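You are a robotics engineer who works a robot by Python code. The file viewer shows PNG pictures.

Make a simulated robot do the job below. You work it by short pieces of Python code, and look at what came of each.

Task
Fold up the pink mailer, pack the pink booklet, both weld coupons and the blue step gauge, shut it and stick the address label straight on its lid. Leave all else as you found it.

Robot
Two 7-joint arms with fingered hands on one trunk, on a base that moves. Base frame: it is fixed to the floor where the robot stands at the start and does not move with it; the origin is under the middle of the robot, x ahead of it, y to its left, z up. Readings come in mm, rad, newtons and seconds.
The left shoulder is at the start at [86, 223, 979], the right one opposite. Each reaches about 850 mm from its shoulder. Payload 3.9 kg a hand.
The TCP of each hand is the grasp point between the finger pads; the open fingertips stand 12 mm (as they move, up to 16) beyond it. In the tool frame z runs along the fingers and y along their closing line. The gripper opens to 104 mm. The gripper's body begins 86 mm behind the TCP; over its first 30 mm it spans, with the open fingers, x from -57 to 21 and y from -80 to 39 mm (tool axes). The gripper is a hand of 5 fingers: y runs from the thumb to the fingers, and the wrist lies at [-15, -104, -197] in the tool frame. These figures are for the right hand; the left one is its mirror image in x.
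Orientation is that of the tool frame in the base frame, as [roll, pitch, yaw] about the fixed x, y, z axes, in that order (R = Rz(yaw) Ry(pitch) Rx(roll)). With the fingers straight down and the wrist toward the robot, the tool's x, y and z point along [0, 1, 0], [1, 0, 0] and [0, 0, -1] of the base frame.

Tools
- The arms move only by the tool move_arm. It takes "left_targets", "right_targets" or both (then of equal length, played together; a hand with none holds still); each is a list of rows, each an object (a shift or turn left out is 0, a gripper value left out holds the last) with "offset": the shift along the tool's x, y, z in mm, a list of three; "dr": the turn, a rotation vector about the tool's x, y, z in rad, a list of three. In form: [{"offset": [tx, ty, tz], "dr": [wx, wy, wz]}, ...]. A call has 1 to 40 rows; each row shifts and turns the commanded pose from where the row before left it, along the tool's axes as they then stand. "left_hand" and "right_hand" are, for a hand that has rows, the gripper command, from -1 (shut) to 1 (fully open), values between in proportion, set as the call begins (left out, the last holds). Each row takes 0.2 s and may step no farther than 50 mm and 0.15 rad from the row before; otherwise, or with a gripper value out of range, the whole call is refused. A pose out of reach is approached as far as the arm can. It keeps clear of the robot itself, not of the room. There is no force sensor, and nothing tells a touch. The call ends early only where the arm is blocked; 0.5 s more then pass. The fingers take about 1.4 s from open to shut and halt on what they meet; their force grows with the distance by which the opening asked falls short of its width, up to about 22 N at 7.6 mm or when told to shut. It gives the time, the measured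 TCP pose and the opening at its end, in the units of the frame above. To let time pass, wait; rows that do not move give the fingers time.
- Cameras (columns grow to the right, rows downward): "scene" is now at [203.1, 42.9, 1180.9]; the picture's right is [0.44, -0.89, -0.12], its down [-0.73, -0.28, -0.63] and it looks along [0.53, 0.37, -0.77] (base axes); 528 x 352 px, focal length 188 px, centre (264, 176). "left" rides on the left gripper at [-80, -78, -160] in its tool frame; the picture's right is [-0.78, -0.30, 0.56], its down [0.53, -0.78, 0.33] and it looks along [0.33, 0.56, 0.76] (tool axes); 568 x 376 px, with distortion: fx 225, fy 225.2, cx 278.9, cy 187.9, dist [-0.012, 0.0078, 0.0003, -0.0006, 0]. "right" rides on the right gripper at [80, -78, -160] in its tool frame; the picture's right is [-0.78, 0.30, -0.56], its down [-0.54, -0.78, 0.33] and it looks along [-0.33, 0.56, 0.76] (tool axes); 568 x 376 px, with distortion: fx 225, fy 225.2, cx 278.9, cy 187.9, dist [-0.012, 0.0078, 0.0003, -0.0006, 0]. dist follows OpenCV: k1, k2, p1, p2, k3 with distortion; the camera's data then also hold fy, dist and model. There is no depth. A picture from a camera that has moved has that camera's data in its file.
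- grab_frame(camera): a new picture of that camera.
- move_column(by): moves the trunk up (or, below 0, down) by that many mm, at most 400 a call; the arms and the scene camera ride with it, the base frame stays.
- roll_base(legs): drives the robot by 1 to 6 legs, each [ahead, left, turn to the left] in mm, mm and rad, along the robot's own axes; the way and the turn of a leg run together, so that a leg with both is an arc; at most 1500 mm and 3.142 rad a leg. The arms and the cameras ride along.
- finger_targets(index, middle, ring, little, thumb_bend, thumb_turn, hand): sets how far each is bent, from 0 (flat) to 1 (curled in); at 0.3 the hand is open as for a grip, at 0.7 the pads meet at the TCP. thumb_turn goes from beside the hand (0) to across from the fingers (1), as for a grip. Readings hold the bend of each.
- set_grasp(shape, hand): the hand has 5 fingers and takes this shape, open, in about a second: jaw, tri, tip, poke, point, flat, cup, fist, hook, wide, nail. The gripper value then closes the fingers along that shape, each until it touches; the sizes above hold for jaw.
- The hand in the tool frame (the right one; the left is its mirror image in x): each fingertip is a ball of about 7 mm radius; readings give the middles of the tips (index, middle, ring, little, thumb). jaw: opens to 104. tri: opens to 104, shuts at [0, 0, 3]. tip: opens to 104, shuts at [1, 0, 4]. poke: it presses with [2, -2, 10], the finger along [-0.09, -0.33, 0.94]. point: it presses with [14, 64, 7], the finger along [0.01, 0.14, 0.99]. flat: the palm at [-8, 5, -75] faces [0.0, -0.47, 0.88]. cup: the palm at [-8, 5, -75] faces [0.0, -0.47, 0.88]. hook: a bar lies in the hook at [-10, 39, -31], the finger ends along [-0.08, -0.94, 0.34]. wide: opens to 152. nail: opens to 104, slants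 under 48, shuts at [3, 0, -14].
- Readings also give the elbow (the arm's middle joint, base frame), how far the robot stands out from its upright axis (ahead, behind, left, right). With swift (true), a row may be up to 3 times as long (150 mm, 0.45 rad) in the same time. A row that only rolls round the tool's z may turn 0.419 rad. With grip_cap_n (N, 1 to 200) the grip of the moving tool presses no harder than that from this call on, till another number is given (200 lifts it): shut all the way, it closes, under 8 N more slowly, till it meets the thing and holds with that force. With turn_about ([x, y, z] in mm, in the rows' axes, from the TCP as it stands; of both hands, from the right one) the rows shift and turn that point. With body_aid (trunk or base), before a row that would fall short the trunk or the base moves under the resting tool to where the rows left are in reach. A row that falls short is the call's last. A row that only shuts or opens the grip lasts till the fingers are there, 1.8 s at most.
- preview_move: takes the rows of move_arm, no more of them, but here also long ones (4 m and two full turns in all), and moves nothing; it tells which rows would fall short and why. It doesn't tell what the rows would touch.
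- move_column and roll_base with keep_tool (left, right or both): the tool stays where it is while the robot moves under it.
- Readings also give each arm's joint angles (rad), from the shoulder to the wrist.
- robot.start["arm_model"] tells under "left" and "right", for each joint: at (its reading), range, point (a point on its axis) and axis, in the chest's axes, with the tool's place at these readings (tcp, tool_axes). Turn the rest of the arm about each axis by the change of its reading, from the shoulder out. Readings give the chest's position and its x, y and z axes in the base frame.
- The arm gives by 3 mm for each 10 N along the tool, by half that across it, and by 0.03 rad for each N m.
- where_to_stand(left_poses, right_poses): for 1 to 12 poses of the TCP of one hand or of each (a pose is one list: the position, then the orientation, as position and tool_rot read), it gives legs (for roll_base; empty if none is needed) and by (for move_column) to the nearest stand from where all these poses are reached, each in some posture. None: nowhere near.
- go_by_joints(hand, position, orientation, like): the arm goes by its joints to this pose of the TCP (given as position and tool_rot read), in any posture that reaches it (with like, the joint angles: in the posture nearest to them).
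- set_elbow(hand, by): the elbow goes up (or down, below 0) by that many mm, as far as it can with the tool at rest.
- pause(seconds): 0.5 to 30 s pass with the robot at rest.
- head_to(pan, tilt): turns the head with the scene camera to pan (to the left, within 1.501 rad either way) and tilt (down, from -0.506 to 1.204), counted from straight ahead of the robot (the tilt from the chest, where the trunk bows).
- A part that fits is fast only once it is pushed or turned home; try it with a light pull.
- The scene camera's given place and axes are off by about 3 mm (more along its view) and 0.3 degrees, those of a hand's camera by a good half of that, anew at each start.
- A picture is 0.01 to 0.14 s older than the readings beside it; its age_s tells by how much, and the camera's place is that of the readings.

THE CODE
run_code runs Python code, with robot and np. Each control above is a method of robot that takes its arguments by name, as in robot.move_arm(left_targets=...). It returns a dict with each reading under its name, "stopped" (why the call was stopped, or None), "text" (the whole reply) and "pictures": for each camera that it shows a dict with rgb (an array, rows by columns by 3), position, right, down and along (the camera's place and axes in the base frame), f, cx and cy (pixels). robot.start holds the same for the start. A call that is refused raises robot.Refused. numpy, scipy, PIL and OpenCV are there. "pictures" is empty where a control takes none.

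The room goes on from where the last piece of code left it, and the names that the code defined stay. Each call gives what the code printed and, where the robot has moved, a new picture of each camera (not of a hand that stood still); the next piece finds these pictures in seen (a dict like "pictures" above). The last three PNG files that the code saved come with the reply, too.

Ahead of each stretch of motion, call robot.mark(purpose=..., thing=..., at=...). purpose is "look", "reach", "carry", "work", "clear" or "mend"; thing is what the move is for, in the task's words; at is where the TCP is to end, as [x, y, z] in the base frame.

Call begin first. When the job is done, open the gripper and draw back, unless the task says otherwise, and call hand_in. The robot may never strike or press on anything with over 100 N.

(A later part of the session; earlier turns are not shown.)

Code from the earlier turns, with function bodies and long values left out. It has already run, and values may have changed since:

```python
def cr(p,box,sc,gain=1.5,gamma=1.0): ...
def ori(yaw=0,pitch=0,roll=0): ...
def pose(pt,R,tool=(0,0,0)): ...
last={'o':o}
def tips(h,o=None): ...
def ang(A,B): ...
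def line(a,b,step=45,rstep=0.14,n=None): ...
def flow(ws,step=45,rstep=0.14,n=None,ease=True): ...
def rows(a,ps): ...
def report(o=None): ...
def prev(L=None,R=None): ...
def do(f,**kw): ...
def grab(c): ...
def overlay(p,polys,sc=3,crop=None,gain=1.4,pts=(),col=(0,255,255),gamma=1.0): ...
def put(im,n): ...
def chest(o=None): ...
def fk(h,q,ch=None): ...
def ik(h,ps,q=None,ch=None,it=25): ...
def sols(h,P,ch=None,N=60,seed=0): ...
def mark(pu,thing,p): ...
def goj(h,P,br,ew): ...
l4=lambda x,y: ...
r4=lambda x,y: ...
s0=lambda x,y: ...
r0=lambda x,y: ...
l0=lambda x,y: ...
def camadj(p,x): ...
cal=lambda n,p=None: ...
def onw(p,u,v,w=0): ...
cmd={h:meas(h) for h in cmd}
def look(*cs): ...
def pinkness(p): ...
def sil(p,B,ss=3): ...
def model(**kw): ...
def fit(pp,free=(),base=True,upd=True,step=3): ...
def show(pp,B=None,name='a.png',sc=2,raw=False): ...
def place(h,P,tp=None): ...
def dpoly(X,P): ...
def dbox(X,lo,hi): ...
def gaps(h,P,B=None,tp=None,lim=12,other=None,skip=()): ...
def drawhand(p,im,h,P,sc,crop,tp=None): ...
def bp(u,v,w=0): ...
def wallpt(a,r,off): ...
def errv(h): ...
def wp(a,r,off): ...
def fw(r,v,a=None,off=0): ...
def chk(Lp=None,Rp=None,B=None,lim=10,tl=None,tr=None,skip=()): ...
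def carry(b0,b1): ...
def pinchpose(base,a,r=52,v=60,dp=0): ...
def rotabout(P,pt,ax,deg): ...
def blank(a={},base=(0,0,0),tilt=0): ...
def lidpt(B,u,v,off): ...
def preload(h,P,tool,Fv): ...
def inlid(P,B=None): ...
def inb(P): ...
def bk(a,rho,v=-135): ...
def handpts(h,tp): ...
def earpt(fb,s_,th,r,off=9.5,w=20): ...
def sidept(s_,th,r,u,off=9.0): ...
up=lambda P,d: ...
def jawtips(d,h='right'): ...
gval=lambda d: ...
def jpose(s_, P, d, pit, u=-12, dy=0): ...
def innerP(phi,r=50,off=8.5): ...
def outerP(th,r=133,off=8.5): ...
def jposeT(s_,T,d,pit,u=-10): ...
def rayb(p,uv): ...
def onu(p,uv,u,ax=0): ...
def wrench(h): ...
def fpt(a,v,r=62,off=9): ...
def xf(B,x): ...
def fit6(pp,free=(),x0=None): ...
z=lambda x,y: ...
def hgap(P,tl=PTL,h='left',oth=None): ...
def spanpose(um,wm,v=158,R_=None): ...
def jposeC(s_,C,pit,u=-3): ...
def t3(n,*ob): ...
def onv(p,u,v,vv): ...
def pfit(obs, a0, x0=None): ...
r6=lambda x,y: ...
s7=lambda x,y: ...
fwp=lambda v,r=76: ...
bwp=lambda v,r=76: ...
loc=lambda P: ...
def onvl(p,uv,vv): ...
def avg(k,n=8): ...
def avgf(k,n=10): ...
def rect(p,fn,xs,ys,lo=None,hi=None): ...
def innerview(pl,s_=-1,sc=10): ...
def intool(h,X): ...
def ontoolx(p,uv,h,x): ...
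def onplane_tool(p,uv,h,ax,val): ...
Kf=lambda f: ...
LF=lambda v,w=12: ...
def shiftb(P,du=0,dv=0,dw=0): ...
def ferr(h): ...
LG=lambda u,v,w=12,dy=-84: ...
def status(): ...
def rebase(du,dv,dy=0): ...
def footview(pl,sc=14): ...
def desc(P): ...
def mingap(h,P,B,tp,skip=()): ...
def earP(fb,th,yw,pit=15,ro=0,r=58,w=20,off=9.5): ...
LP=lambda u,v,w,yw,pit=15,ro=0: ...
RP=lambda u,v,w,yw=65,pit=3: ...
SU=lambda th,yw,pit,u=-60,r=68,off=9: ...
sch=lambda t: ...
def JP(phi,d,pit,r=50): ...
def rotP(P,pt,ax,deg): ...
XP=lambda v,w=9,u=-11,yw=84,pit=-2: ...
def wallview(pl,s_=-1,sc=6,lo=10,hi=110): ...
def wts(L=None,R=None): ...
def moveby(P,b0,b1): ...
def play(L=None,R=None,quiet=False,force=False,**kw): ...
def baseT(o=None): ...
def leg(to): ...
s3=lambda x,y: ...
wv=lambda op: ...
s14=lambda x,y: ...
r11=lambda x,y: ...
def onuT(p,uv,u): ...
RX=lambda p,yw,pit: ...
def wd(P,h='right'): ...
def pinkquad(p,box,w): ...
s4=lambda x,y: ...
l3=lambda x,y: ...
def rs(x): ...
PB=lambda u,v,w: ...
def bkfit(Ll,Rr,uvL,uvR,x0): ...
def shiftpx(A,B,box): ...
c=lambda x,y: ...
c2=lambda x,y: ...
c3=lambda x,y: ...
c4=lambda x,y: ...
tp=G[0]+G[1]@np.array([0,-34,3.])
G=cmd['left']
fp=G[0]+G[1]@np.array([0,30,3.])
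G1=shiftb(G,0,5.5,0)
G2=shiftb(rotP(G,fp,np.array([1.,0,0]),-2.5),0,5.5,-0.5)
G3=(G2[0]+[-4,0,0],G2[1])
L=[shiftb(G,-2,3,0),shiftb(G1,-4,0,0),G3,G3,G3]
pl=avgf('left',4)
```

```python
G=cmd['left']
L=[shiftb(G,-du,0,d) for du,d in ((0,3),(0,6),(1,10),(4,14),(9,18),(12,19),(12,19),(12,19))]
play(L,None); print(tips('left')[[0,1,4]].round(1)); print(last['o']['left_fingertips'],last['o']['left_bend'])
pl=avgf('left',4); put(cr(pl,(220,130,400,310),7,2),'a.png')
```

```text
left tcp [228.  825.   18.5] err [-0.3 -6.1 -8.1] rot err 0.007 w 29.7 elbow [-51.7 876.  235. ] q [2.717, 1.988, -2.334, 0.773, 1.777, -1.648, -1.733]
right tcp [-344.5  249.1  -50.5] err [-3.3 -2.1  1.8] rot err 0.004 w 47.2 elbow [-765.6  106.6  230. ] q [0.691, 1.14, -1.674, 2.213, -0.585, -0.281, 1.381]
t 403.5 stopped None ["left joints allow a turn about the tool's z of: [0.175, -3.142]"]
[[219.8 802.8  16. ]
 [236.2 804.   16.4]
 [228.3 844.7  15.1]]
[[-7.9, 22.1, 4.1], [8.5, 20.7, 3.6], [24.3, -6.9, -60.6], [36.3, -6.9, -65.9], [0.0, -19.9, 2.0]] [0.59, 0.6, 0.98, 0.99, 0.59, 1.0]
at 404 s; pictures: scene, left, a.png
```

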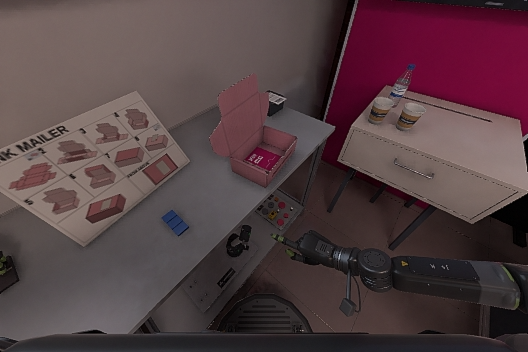

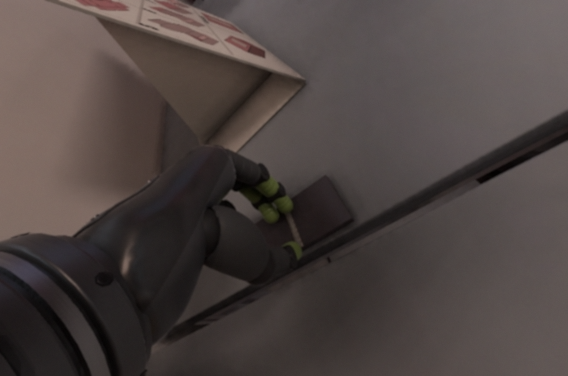

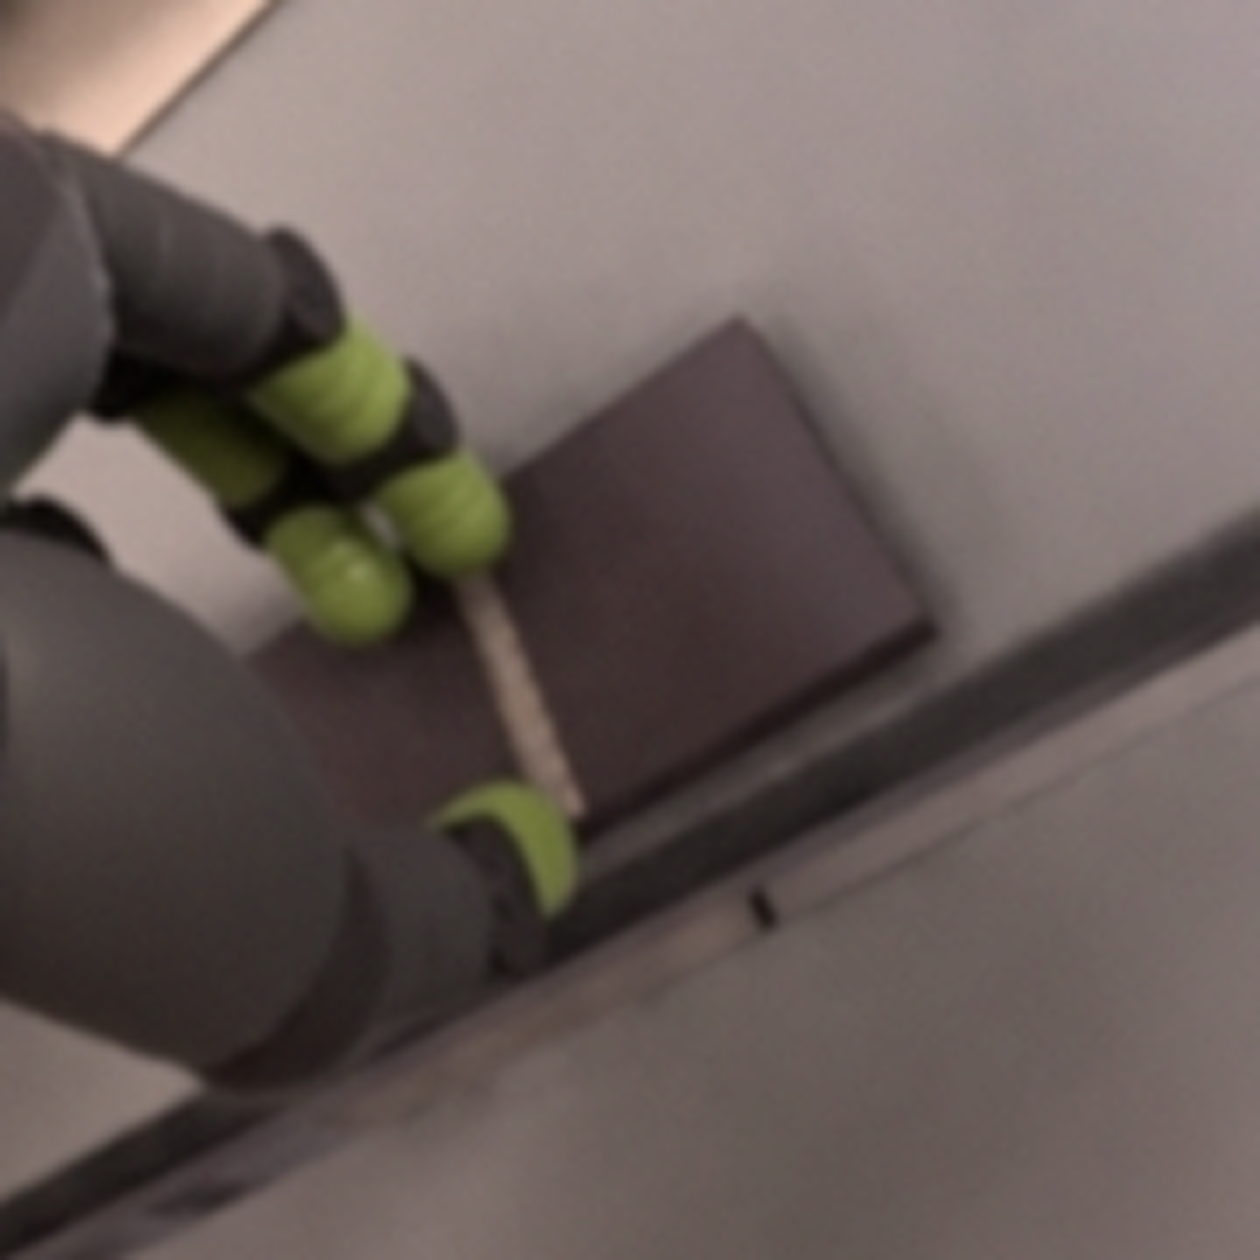

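```python
for nm,(x,y) in dict(FR=(740,315),FLt=(925,610),FLb=(938,632),b2=(568,812),bm=(490,610)).items():
    print(nm,[onw(pl,*c3(x,y),w).round(1) for w in (-2.5,3.5,5.5)])
import types
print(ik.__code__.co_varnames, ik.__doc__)
r=ik('left',[cmd['left']]); print(type(r), r)
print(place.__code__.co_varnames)
put(cr(avgf('left',2),(0,0,568,376),2,2),'a.png')
```

```text
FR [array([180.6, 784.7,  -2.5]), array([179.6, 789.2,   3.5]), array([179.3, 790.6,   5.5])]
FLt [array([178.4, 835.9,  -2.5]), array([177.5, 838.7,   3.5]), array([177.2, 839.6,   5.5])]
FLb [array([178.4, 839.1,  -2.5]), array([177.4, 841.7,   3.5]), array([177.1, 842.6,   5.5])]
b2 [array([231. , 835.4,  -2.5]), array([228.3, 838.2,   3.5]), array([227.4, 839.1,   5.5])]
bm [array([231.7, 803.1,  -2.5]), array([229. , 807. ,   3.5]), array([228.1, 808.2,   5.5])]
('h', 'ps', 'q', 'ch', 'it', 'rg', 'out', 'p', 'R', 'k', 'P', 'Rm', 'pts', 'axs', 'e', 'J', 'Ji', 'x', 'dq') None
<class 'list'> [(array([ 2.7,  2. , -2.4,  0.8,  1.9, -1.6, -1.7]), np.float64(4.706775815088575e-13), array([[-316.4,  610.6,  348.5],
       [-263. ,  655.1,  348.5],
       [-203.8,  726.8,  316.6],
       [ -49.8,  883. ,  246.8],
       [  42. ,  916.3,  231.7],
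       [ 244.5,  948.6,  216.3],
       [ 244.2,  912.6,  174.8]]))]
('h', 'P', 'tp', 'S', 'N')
at 404 s; pictures: a.png
```

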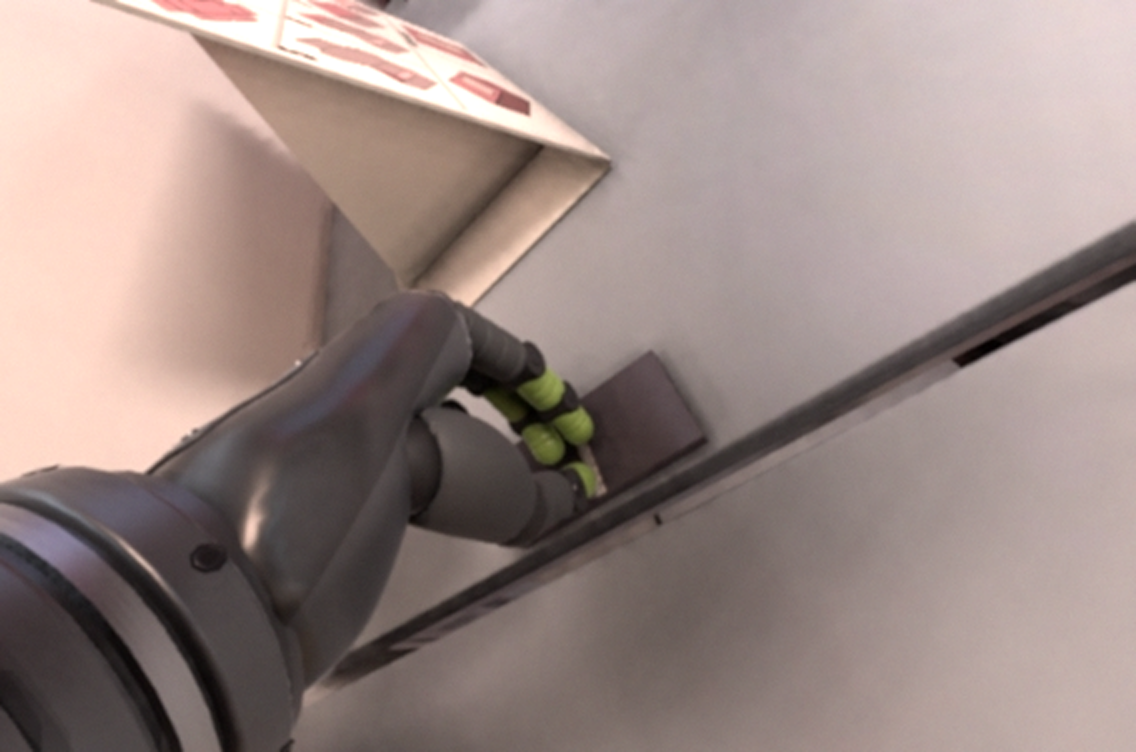

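```python
def cand(ve,psi,pit=68):
    a=np.array([np.cos(np.radians(psi)),np.sin(np.radians(psi)),0])
    C=np.array([-141,ve,0.])
    D=pose(C+[0,0,9],ori(psi-90))
    Pn=pose(C-a*22/np.cos(np.radians(psi)),ori(psi,pit))
    mid=pose(C-a*25+[0,0,50],ori(psi-45,25))
    pre=pose(Pn[0]-a*40+[0,0,10],ori(psi,pit-5))
    p1=line(cmd['left'],D,48)
    p2=flow([D,up(D,25),mid,pre,Pn],48,0.145)
    Bx=pose(bp(15,-25,170),ori(-82,12))
    p3=flow([Pn,up(Pn,60),pose((-110,420,170),ori(-45,35)),Bx],48,0.145)
    return p1,p2,p3
for ve,psi in ((790,0),(760,-15),(720,-30),(650,-45)):
    p1,p2,p3=cand(ve,psi)
    ps=p1+p2+p3
    r=ik('left',ps)
    Q=np.array([x[0] for x in r]); E=np.array([x[1] for x in r])
    i=len(p1)+len(p2)-1
    print(ve,psi,len(p1),len(p2),len(p3),'maxerr',E.max().round(1),'wd',min(wd(p,'left') for p in ps))
    print('  drag end',Q[len(p1)-1].round(2),'pinch',Q[i].round(2),'elbow',r[i][2][3].round(0),'wrist',r[i][2][5].round(0),'box',Q[-1].round(2))
    t=prev((p1+p2)[:40])['text']; print('  ',t.split('\n')[0][:400])
```

```text
790 0 8 18 24 maxerr 258.6 wd 102
  drag end [ 1.1  2.6 -2.3  2.2  2.5 -0.6 -2. ] pinch [ 1.9  2.6 -2.6  1.7  2.9 -1.4 -3. ] elbow [-276.  965.  241.] wrist [-59. 899.  41.] box [ 0.9 -0.3 -0.1  1.2  2.9  1.3 -3. ]
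left hand would fall short: row 10, 11, 12, 13, 14, 15, 16, 17, 18, 19, 20, 21, 22, 23, 24, 25 (row 10: joint 2, 5 at its end (1 is at the shoulder); short by 4.0 mm and 0.07 rad; no clear posture reaches the last pose from here; it does with the base -71.0 mm ahead and 71.0 to the left; it does with the tool turned by [-0.087, 0.244, 0.0] rad about the base axes; with body_aid the robot looks for a place from which the rows are in reach)
left fingertips at the last pose, as now bent (base frame): [[77.0, 812.0, 886.0], [70.0, 828.0, 885.0], [8.0, 822.0, 892.0], [-3.0, 829.0, 893.0], [65.0, 817.0, 866.0]]
   left hand would fall short: row 10, 11, 12, 13, 14, 15, 16, 17, 18, 19, 20, 21, 22, 23, 24, 25 (row 10: joint 2, 5 at its end (1 is at the shoulder); short by 4.0 mm and 0.07 rad; no clear posture reaches the last pose from here; it does with the base -71.0 mm ahead and 71.0 to the left; it does with the tool turned by [-0.087, 0.244, 0.0] rad about the base axes; with body_aid the robot looks for
760 -15 8 18 24 maxerr 560.2 wd 103
  drag end [ 1.2  2.5 -2.2  2.3  2.1 -0.7 -1.9] pinch [ 1.9  2.6 -2.6  1.7  2.9 -1.4 -3. ] elbow [-277.  965.  242.] wrist [-60. 904.  39.] box [ 0.9 -0.3 -0.1  1.2  2.9  1.3 -3. ]
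left hand would fall short: row 12, 13, 14, 15, 16, 17, 18, 19, 20, 21, 22, 23, 24, 25 (row 12: joint 2, 5 at its end (1 is at the shoulder); short by 5.0 mm and 0.105 rad; another posture of the arm reaches the last pose; with body_aid the robot looks for a place from which the rows are in reach)
left fingertips at the last pose, as now bent (base frame): [[84.0, 788.0, 887.0], [82.0, 805.0, 886.0], [19.0, 814.0, 892.0], [11.0, 825.0, 894.0], [74.0, 795.0, 867.0]]
   left hand would fall short: row 12, 13, 14, 15, 16, 17, 18, 19, 20, 21, 22, 23, 24, 25 (row 12: joint 2, 5 at its end (1 is at the shoulder); short by 5.0 mm and 0.105 rad; another posture of the arm reaches the last pose; with body_aid the robot looks for a place from which the rows are in reach)
720 -30 9 18 23 maxerr 460.9 wd 102
  drag end [ 1.3  2.4 -2.1  2.4  2.  -0.8 -1.7] pinch [ 1.9  2.6 -2.6  1.7  2.9 -1.4 -3. ] elbow [-277.  965.  242.] wrist [-60. 895.  43.] box [ 2.1 -0.4  2.6  1.2  1.8  0.7  1.7]
left hand would fall short: row 15, 16, 17, 18, 19, 20, 21, 22, 23, 24, 25, 26 (row 15: joint 2, 5 at its end (1 is at the shoulder); short by 4.0 mm and 0.087 rad; another posture of the arm reaches the last pose; with body_aid the robot looks for a place from which the rows are in reach)
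left fingertips at the last pose, as now bent (base frame): [[93.0, 755.0, 887.0], [96.0, 772.0, 886.0], [38.0, 797.0, 892.0], [33.0, 809.0, 894.0], [86.0, 764.0, 867.0]]
   left hand would fall short: row 15, 16, 17, 18, 19, 20, 21, 22, 23, 24, 25, 26 (row 15: joint 2, 5 at its end (1 is at the shoulder); short by 4.0 mm and 0.087 rad; another posture of the arm reaches the last pose; with body_aid the robot looks for a place from which the rows are in reach)
650 -45 9 18 21 maxerr 493.3 wd 106
  drag end [ 1.3  2.1 -2.1  2.4  1.8 -0.8 -1.5] pinch [ 1.9  2.6 -2.6  1.9  2.9 -1.2 -3. ] elbow [-275.  964.  238.] wrist [-58. 854.  58.] box [-1.   2.6  0.4  1.5  2.9  0.1 -0.2]
left hand would fall short: row 18, 19, 20, 21, 22, 23, 24, 25, 26 (row 18: joint 2, 5 at its end (1 is at the shoulder); short by 4.0 mm and 0.087 rad; another posture of the arm reaches the last pose; with body_aid the robot looks for a place from which the rows are in reach)
left fingertips at the last pose, as now bent (base frame): [[112.0, 696.0, 887.0], [119.0, 712.0, 886.0], [69.0, 752.0, 892.0], [68.0, 765.0, 894.0], [107.0, 707.0, 867.0]]
   left hand would fall short: row 18, 19, 20, 21, 22, 23, 24, 25, 26 (row 18: joint 2, 5 at its end (1 is at the shoulder); short by 4.0 mm and 0.087 rad; another posture of the arm reaches the last pose; with body_aid the robot looks for a place from which the rows are in reach)
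at 404 s; pictures: scene, left
```

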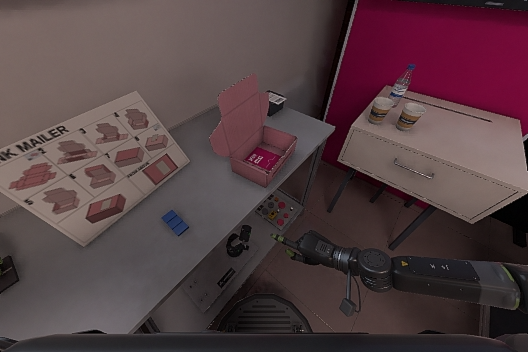

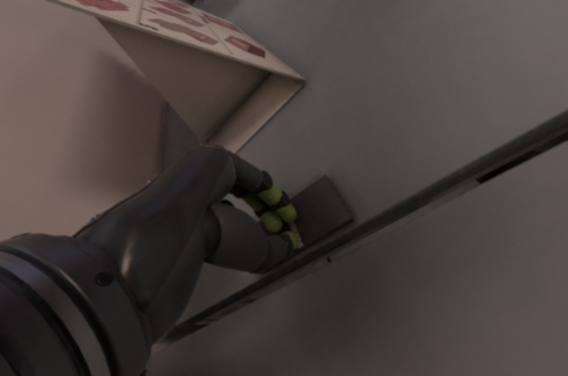

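```python
mark('mend','left weld coupon',pose((232,801,-7),ori(-89)))
do('set_grasp',shape='nail',hand='left')
Rn=rotP(pose((0,0,0),ori(-89)),np.zeros(3),np.array([1.,0,0]),1.0)[1]
G0=cmd['left']
A=(np.array([229.5,823.0,18.]),Rn); B_=(np.array([229.0,823.0,4.0]),Rn); C_=(np.array([229.5,806.0,3.5]),Rn)
L=line(G0,A,n=3)+[A]+line(A,B_,n=2)+line(B_,C_,n=3)
play(L,None,left_hand=55/52-1,grip_cap_n=20); print(tips('left')[[0,4]].round(1)); print(last['o']['left_fingertips'],last['o']['left_bend'])
pl=avgf('left',4); put(cr(pl,(220,130,400,310),7,2),'a.png')
```

```text
left tcp [229.7 797.9  -4.2] err [ 0.2 -8.1 -7.7] rot err 0.006 w 54.2 elbow [-55.9 879.1 221.5] q [2.717, 2.028, -2.407, 0.925, 1.724, -1.529, -1.6]
right tcp [-344.4  249.2  -50.5] err [-3.2 -2.   1.8] rot err 0.004 w 47.2 elbow [-763.3  108.4  225.1] q [0.691, 1.14, -1.674, 2.213, -0.585, -0.281, 1.381]
t 407.3 stopped None ["left joints allow a turn about the tool's z of: [0.175, -2.793]"]
[[230.6 762.7   5. ]
 [229.9 834.3   6.4]]
[[0.4, 35.1, -9.6], [9.0, -3.9, -47.8], [24.8, -7.2, -55.4], [36.5, -7.5, -62.0], [0.7, -36.5, -10.1]] [0.54, 0.93, 0.95, 0.96, 0.38, 1.0]
at 407 s; pictures: scene, left, a.png
```

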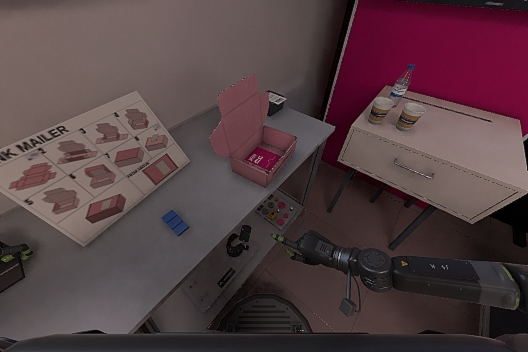

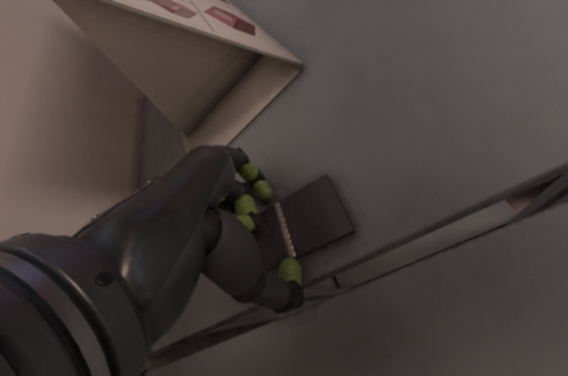

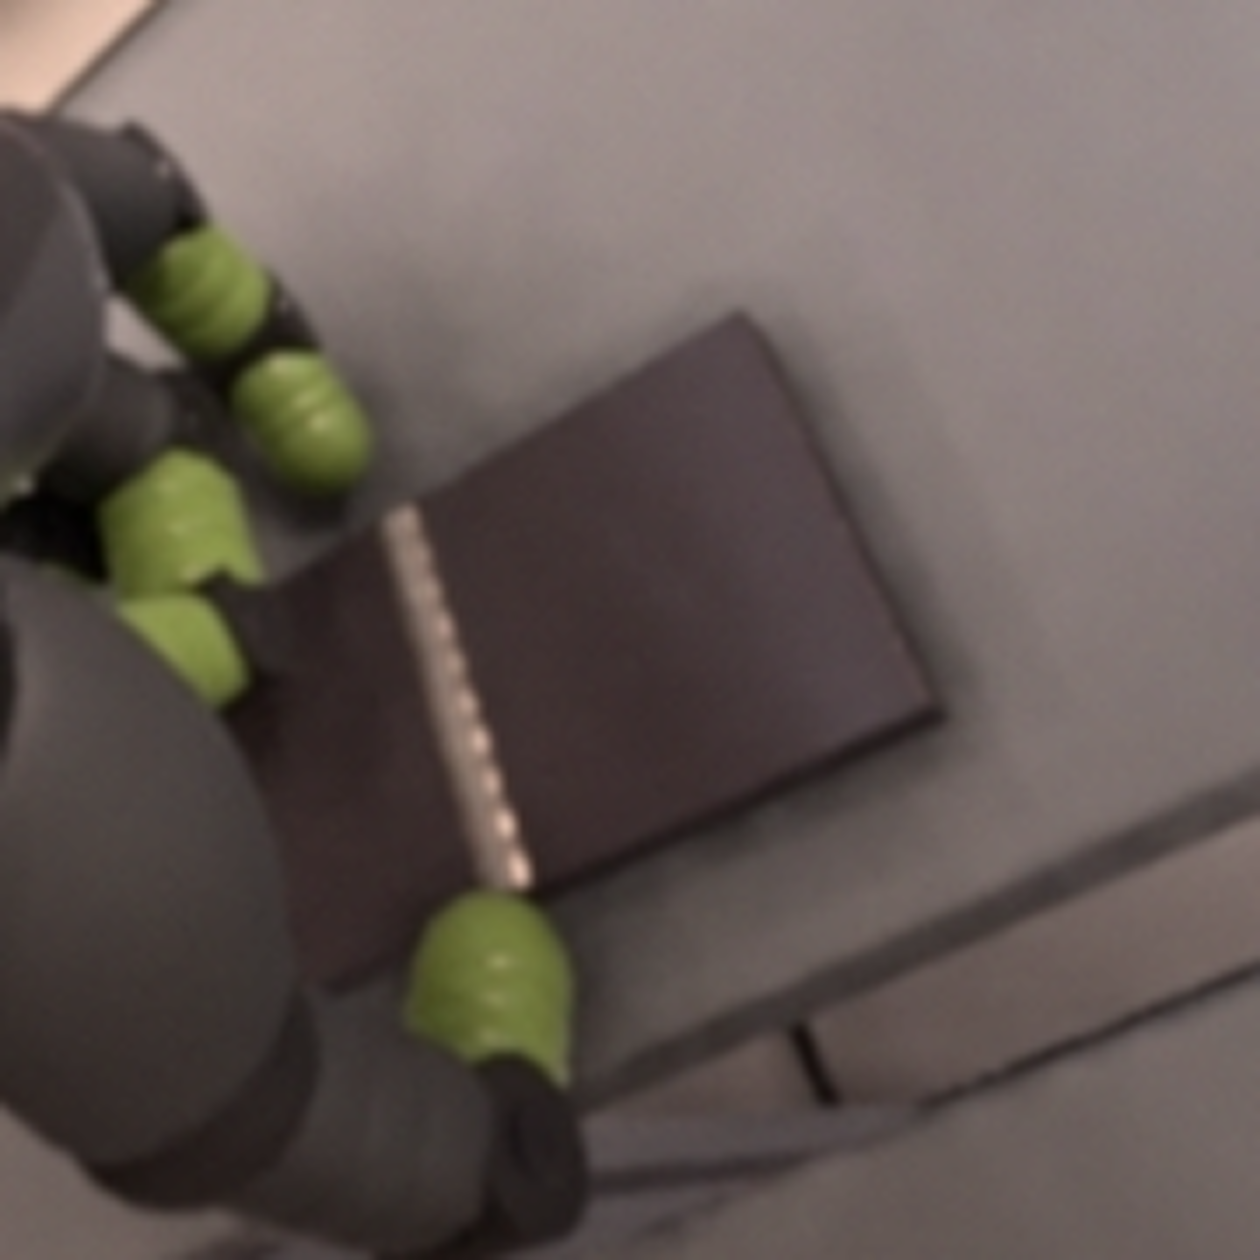

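```python
G=cmd['left']; Rn=ori(-91)
Rn=rotP((G[0],Rn),G[0],np.array([1.,0,0]),0.7)[1]
G1=(G[0]+[0,2.8,-3.0],Rn); G2=(G[0]+[0,2.8,-6.0],Rn)
play([G1,G2],None,left_hand=50/52-1,grip_cap_n=7.5); print(tips('left')[[0,4]].round(1)); print(last['o']['left_fingertips'],last['o']['left_bend'])
G3=up(G2,-1)
play([G3]*4,None,left_hand=-1); print(tips('left')[[0,4]].round(1)); print(last['o']['left_fingertips'],last['o']['left_bend'])
pl=avgf('left',4); put(cr(pl,(220,130,400,310),7,2),'a.png'); pl0=pl
```

```text
left tcp [230.2 800.5  -5.9] err [ 0.7 -8.3 -3.4] rot err 0.016 w 53.1 elbow [-48.8 873.3 222.3] q [2.754, 2.014, -2.445, 0.867, 1.74, -1.552, -1.662]
right tcp [-345.   249.   -50.7] err [-3.8 -2.2  1.6] rot err 0.004 w 47.2 elbow [-763.3  108.4  225.1] q [0.693, 1.138, -1.676, 2.213, -0.583, -0.281, 1.379]
t 408.2 stopped None ["left joints allow a turn about the tool's z of: [0.175, -2.793]"]
[[228.1 770.2   4.5]
 [230.7 831.1   5.8]]
[[-1.6, 30.4, -10.3], [9.5, -3.8, -52.3], [25.2, -6.4, -60.0], [36.3, -8.4, -65.8], [-0.1, -30.6, -11.8]] [0.59, 0.96, 0.98, 0.99, 0.38, 1.0]
left tcp [230.8 800.9  -6.8] err [ 1.3 -7.9 -3.3] rot err 0.016 w 51.1 elbow [-53.4 873.  223.5] q [2.758, 2.016, -2.45, 0.866, 1.74, -1.55, -1.665]
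right tcp [-344.8  249.   -50.6] err [-3.6 -2.2  1.7] rot err 0.004 w 47.2 elbow [-763.3  108.4  225.1] q [0.693, 1.138, -1.676, 2.213, -0.583, -0.281, 1.379]
t 409.3 stopped None ["left joints allow a turn about the tool's z of: [0.175, -2.793]"]
[[228.9 771.    5.4]
 [231.6 831.9   6.2]]
[[-1.4, 30.0, -12.1], [7.9, -3.3, -59.2], [24.7, -4.9, -64.2], [36.7, -4.6, -69.9], [0.2, -30.9, -13.1]] [0.6, 1.0, 1.0, 1.0, 0.38, 1.0]
at 409 s; pictures: scene, left, a.png
```

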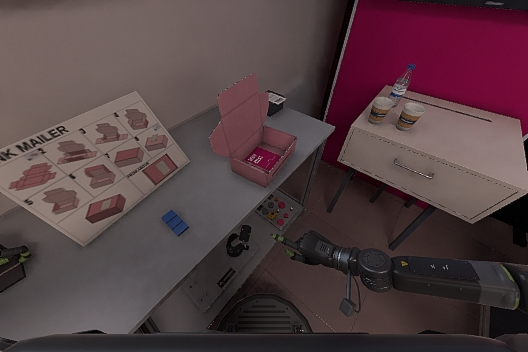

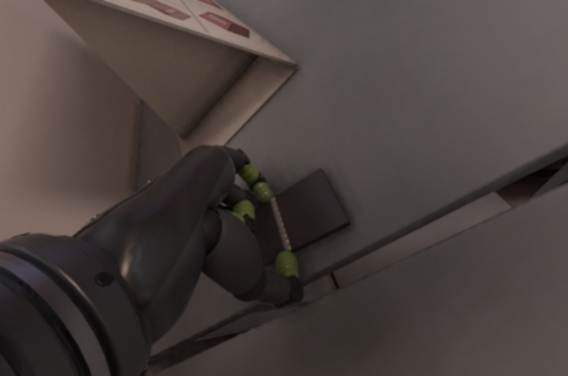

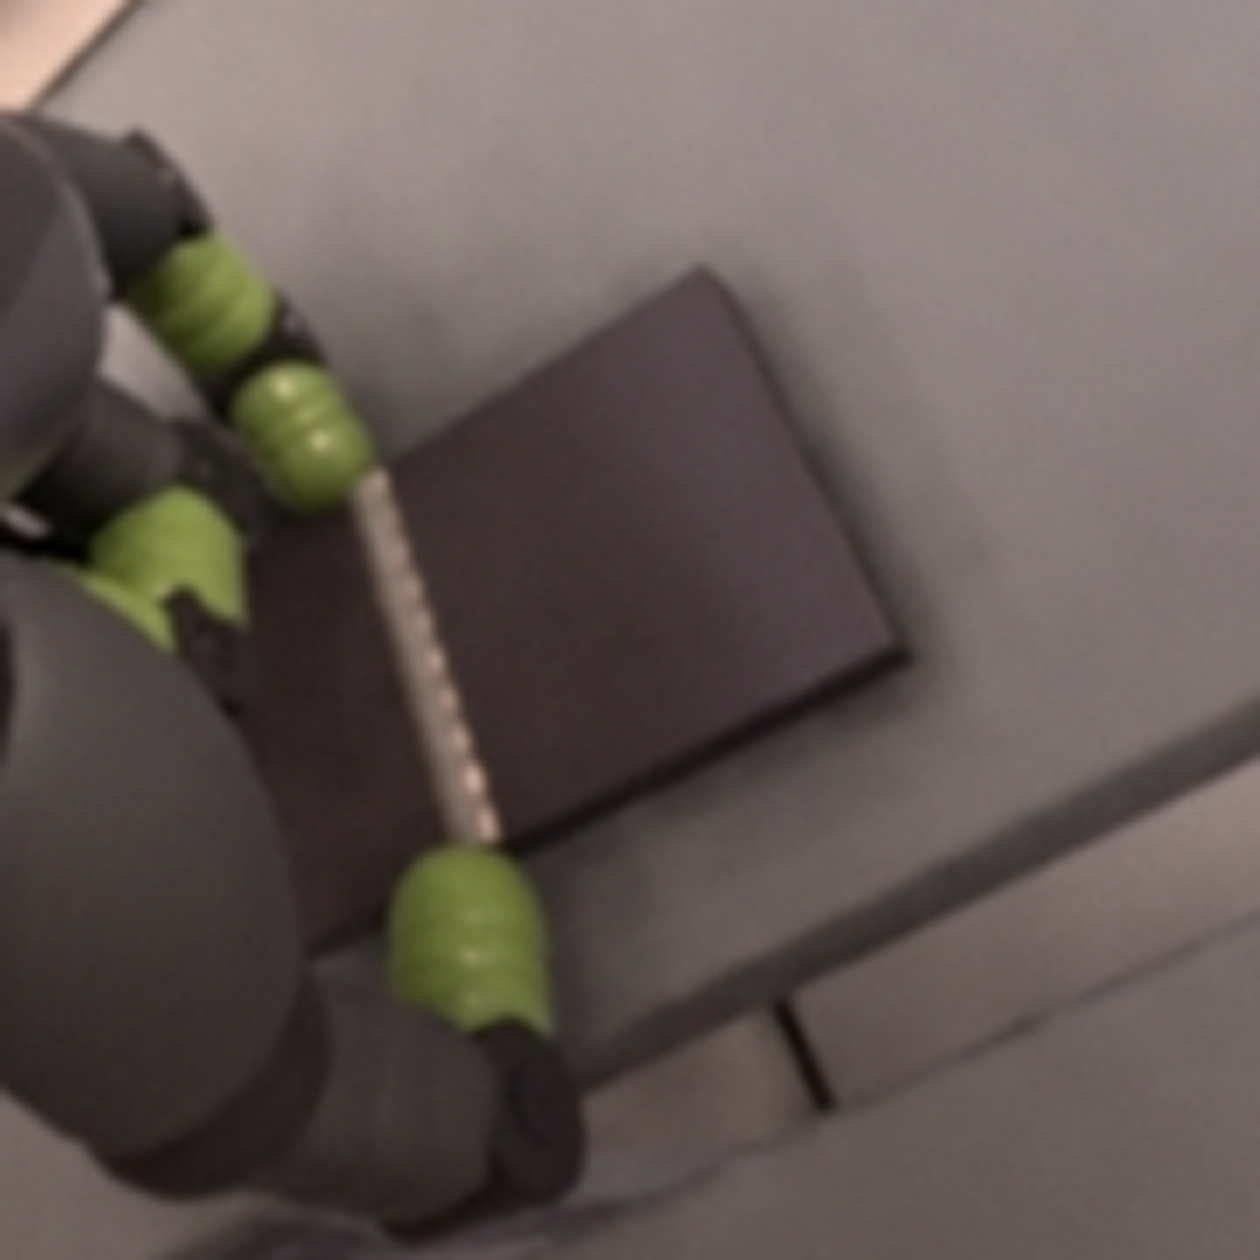

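```python
G=cmd['left']
play([up(G,1.5),up(G,3),up(G,3),up(G,3),up(G,3)],None); print(tips('left')[[0,4]].round(1)); print(last['o']['left_fingertips'],last['o']['left_bend'])
pl=avgf('left',4); put(cr(pl,(220,130,400,310),7,2),'a.png'); pl0=pl
```

```text
left tcp [229.6 800.9  -6.7] err [ 0.1 -7.9 -6.2] rot err 0.013 w 50.7 elbow [-54.  871.7 222.8] q [2.747, 2.018, -2.44, 0.876, 1.737, -1.55, -1.658]
right tcp [-344.5  249.1  -50.4] err [-3.3 -2.1  1.9] rot err 0.004 w 47.2 elbow [-764.1  110.5  225.5] q [0.691, 1.14, -1.674, 2.215, -0.585, -0.281, 1.381]
t 410.4 stopped None ["left joints allow a turn about the tool's z of: [0.175, -2.793]"]
[[227.7 771.    5.4]
 [229.2 830.5   6. ]]
[[-1.4, 30.0, -12.1], [8.5, -2.1, -58.5], [24.7, -4.9, -64.2], [37.1, -4.7, -71.1], [-1.1, -29.6, -12.6]] [0.6, 1.0, 1.0, 1.0, 0.39, 1.0]
at 410 s; pictures: scene, a.png
```

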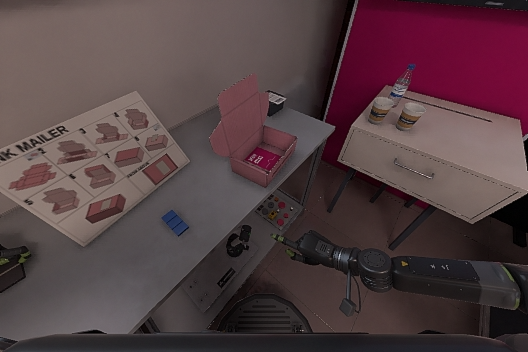

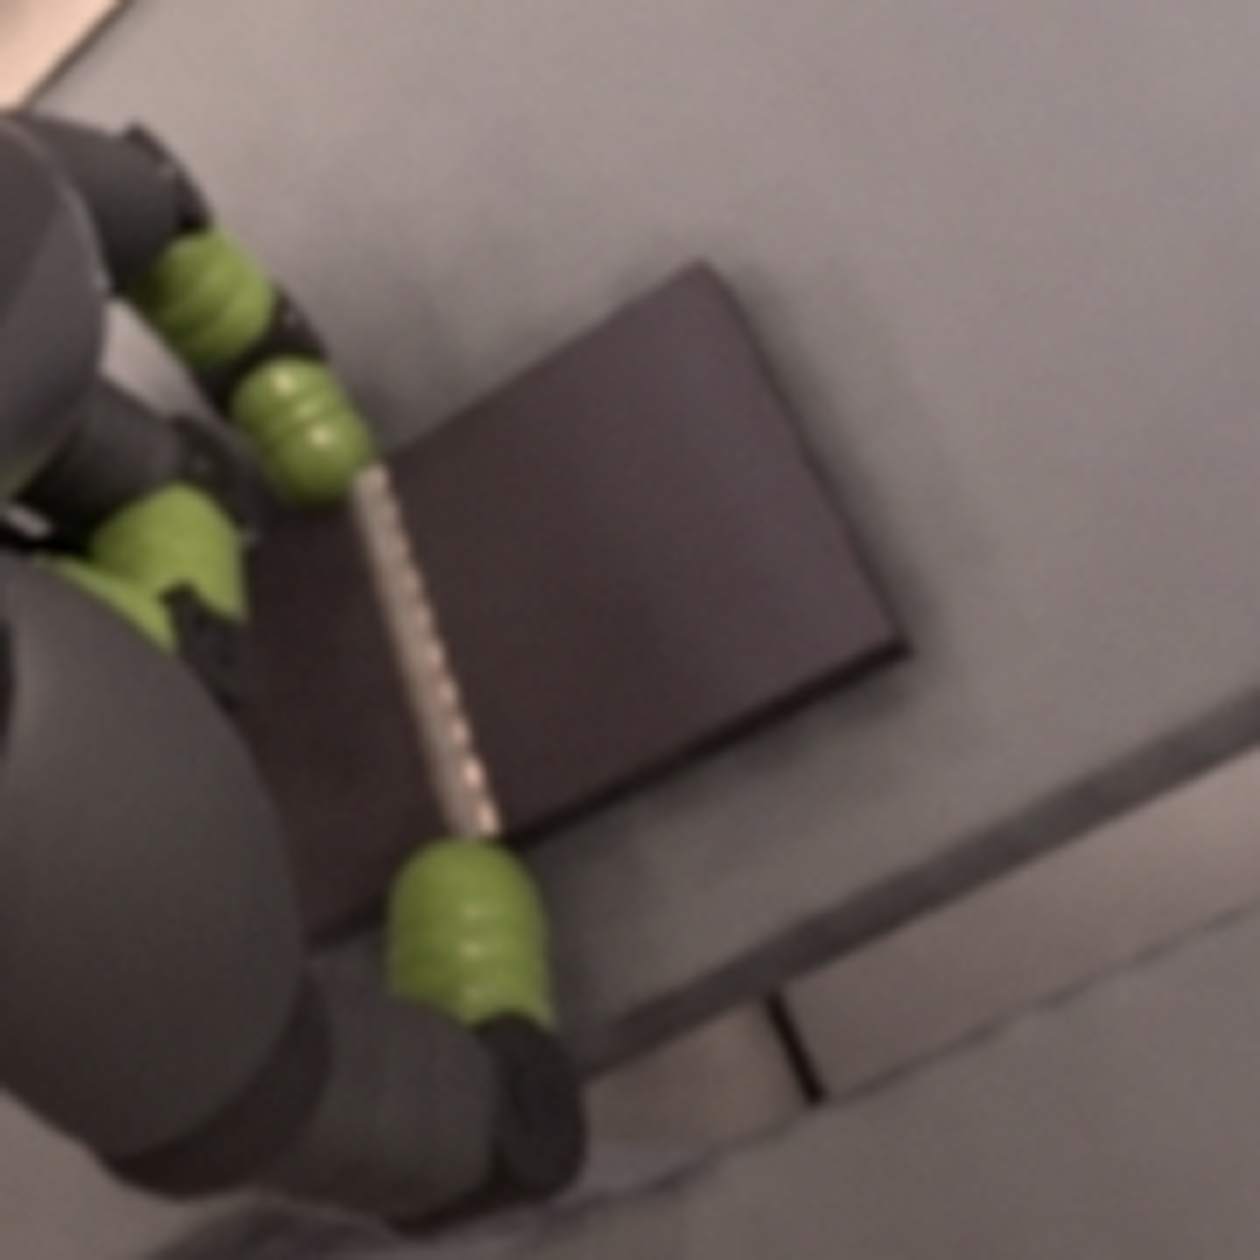

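```python
G=cmd['left']
play([up(G,1.5)]*5,None,left_hand=-1,grip_cap_n=7.5); print(tips('left')[[0,4]].round(1)); print(last['o']['left_fingertips'],last['o']['left_bend'])
pl=avgf('left',4); put(cr(pl,(220,130,400,310),7,2),'a.png'); pl0=pl
```

```text
left tcp [229.6 801.1  -6.3] err [ 0.1 -7.7 -7.3] rot err 0.012 w 50.8 elbow [-52.4 871.9 224.3] q [2.744, 2.018, -2.438, 0.88, 1.737, -1.55, -1.656]
right tcp [-344.4  249.2  -50.4] err [-3.2 -2.   1.9] rot err 0.004 w 47.2 elbow [-764.1  110.5  225.5] q [0.691, 1.14, -1.672, 2.213, -0.585, -0.279, 1.381]
t 411.5 stopped None ["left joints allow a turn about the tool's z of: [0.175, -2.793]"]
[[227.7 771.1   5.8]
 [228.6 832.2   7.1]]
[[-1.4, 30.0, -12.1], [8.5, -2.1, -58.5], [24.7, -4.9, -64.2], [37.1, -4.7, -71.1], [-1.6, -31.1, -13.3]] [0.6, 1.0, 1.0, 1.0, 0.39, 1.0]
at 412 s; pictures: scene, a.png
```

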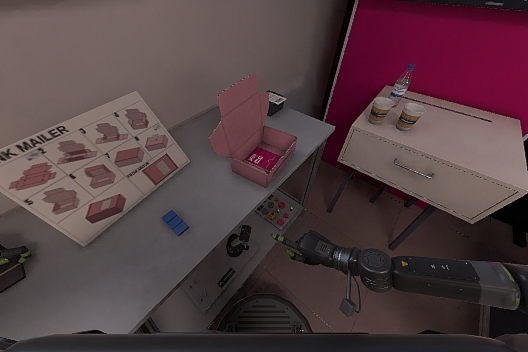

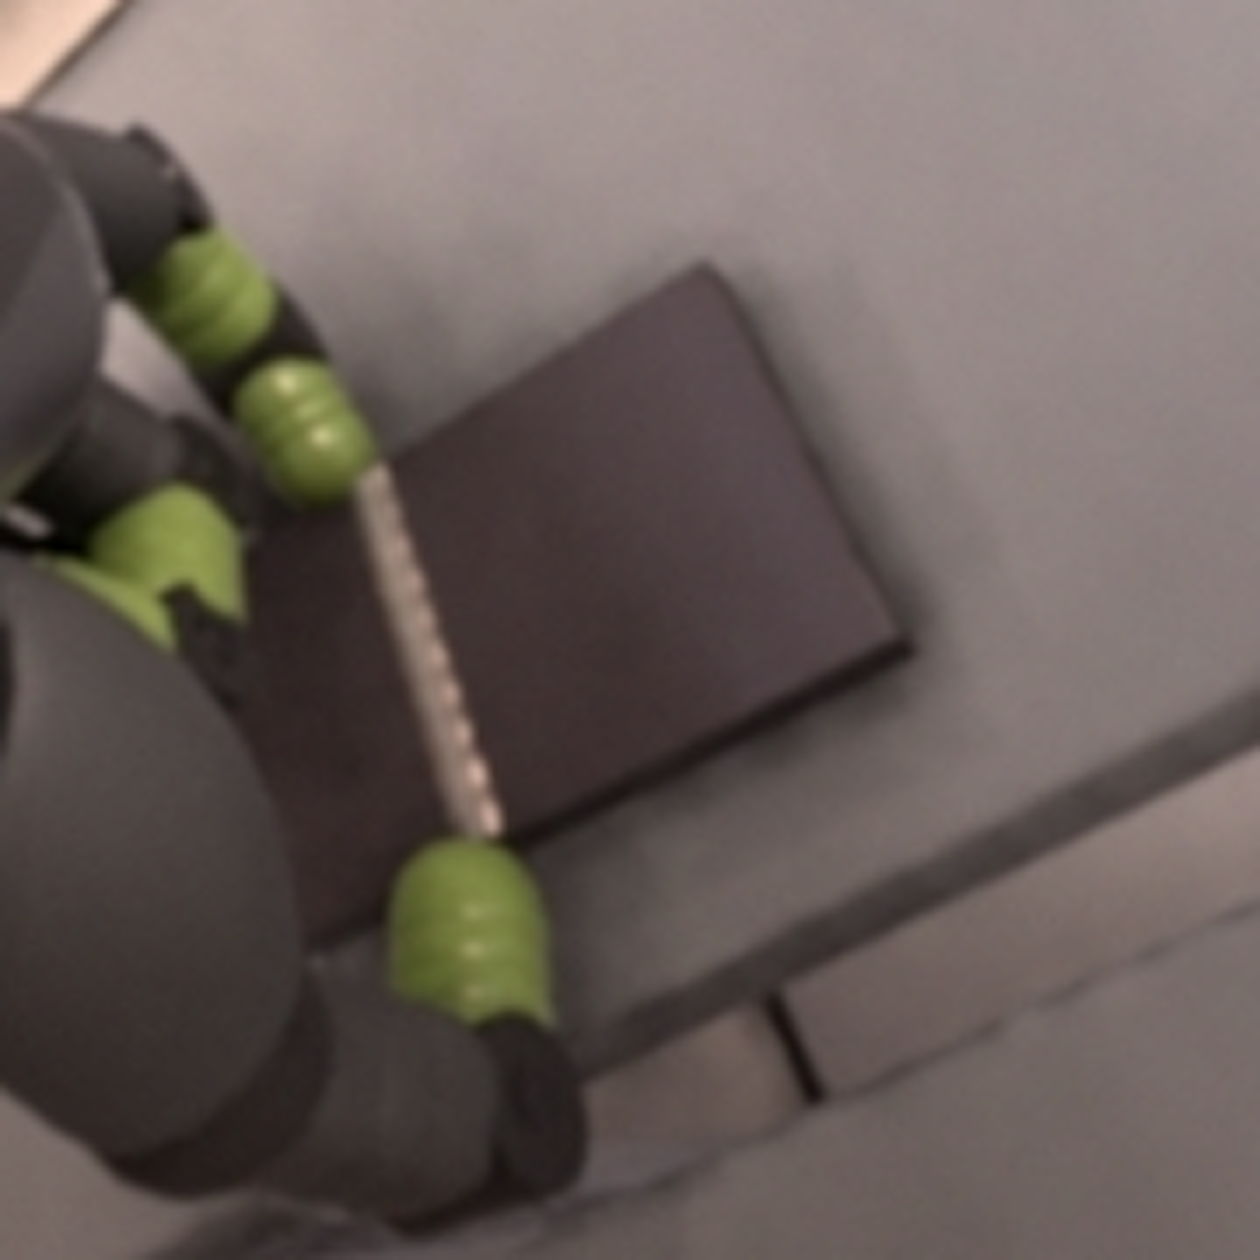

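```python
do('finger_targets',ring=0.83,hand='left'); report(); print(tips('left').round(1)); print(last['o']['left_fingertips'],last['o']['left_bend'],last['o']['left_shape'])
pl=avgf('left',4); put(cr(pl,(220,130,400,310),7,2),'a.png')
S2=avgf('scene',8); put(cr(S2,(0,220,60,300),14,2.2),'b.png')
```

```text
left tcp [229.5 800.9  -6.3] err [ 0.  -7.9 -7.3] rot err 0.011 w 45.7 elbow [-52.4 871.9 224.3] q [2.744, 2.018, -2.438, 0.88, 1.737, -1.55, -1.656]
right tcp [-344.6  249.1  -50.5] err [-3.4 -2.1  1.8] rot err 0.004 w 47.2 elbow [-764.1  110.5  225.5] q [0.691, 1.14, -1.674, 2.213, -0.585, -0.281, 1.381]
t 412.4 stopped None []
[[227.5 770.9   5.7]
 [238.3 802.6  52.2]
 [254.9 805.7  55.3]
 [266.8 805.8  63.2]
 [228.6 832.    7.1]]
[[-1.4, 30.0, -12.1], [8.5, -2.1, -58.5], [25.0, -5.6, -61.7], [36.8, -6.0, -69.6], [-1.6, -31.1, -13.3]] [0.6, 1.0, 0.99, 1.0, 0.39, 1.0] fingers
at 412 s; pictures: scene, left, a.png, b.png
```

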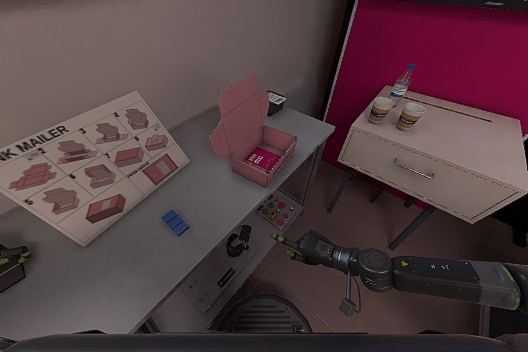

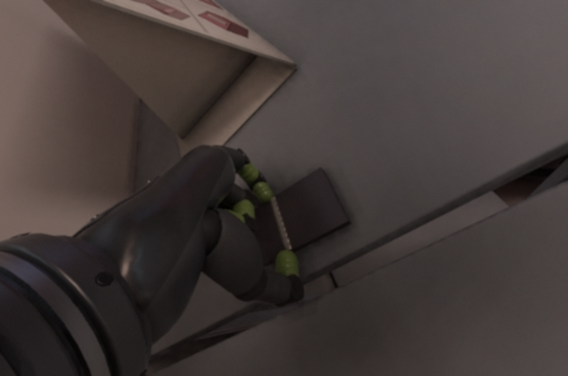

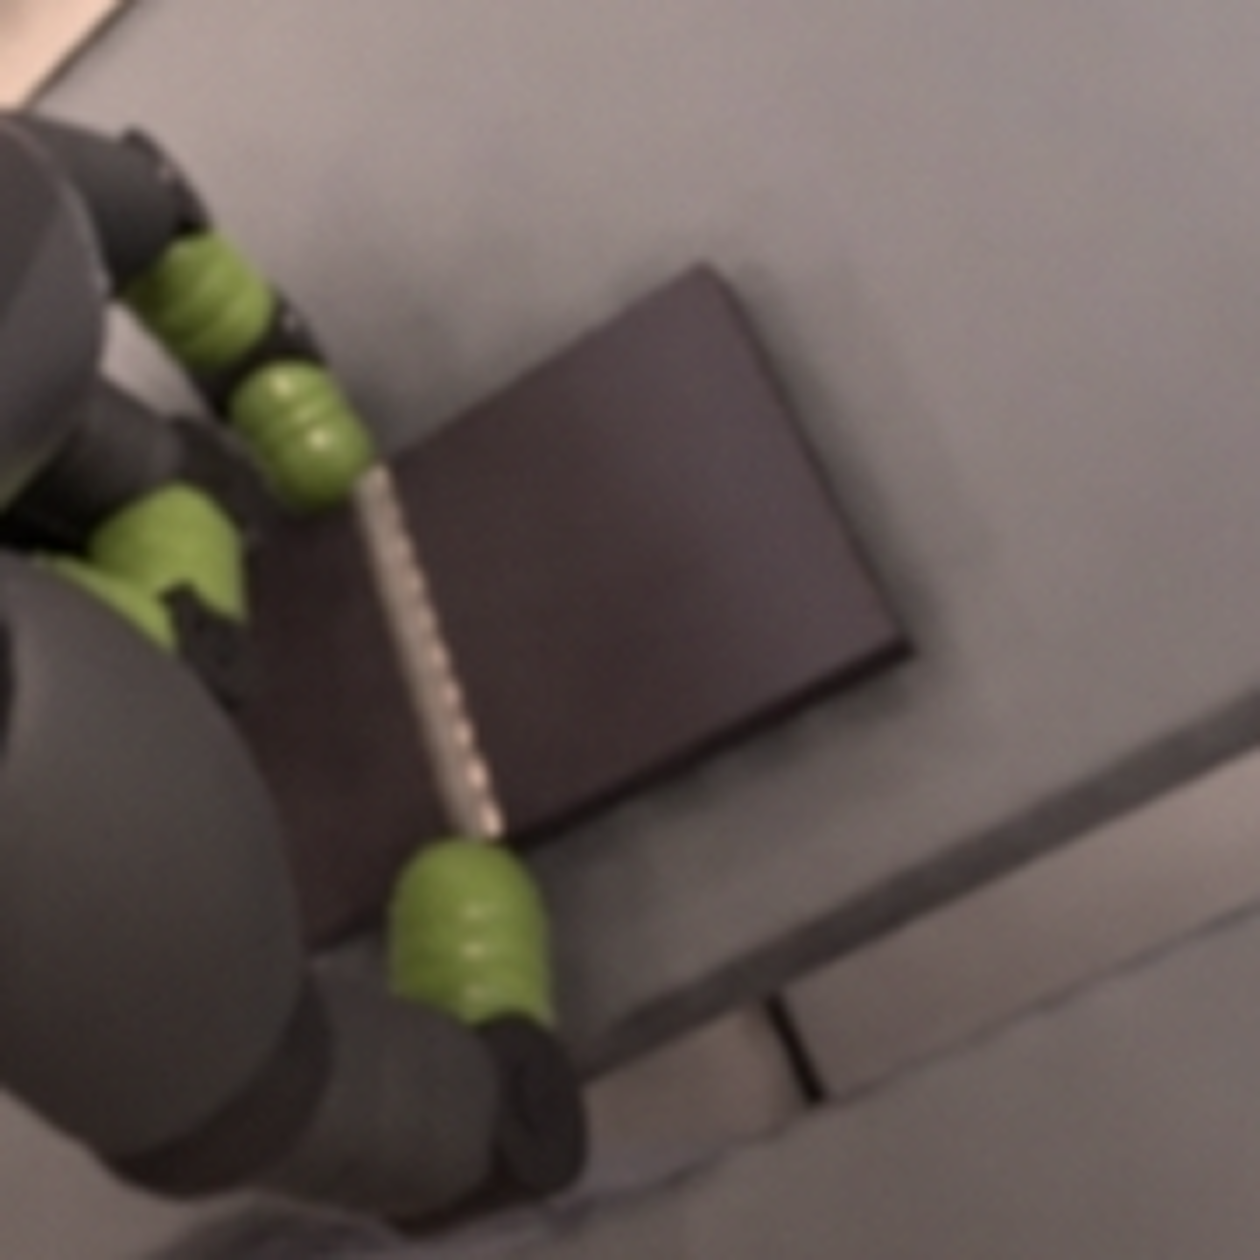

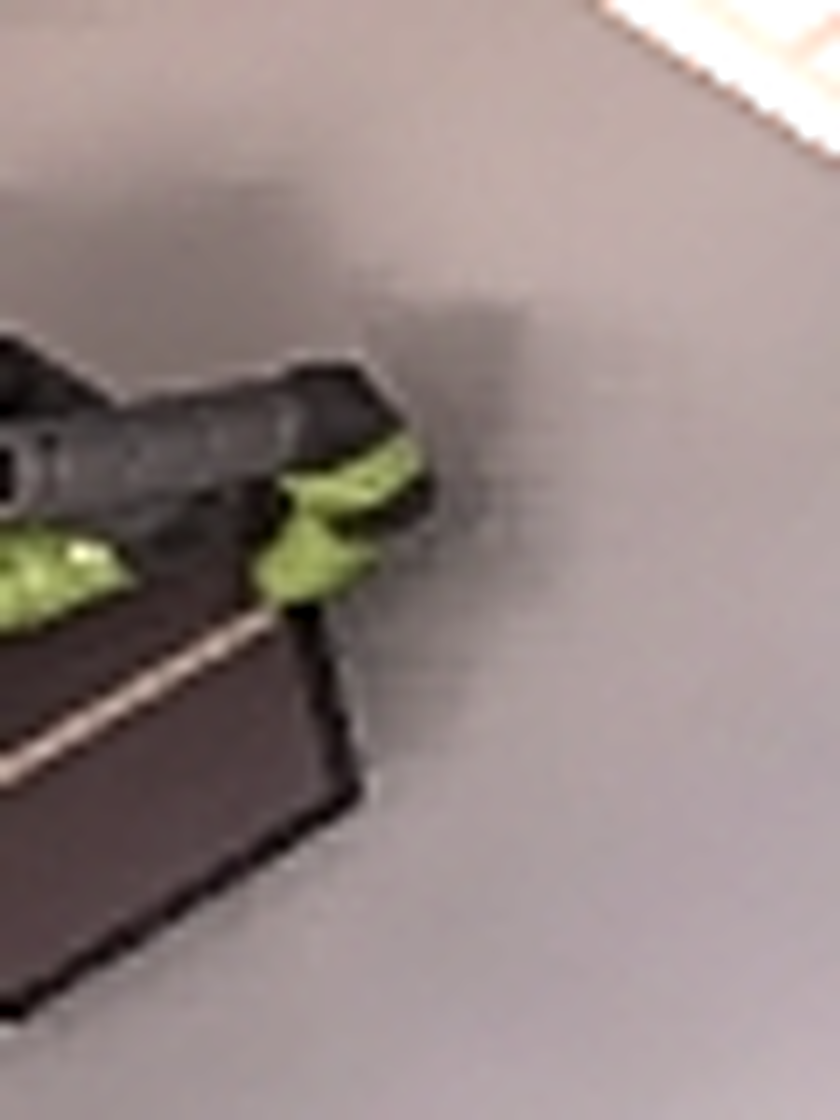

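```python
do('pause',seconds=1.5); print(last['o']['left_fingertips'],last['o']['left_bend'],last['o']['left_width'])
```

```text
[[-1.4, 30.0, -12.1], [8.5, -2.1, -58.5], [25.0, -6.3, -60.4], [36.8, -6.0, -69.6], [-1.6, -31.1, -13.3]] [0.6, 1.0, 0.99, 1.0, 0.39, 1.0] 45.7
at 414 s; pictures: scene
```

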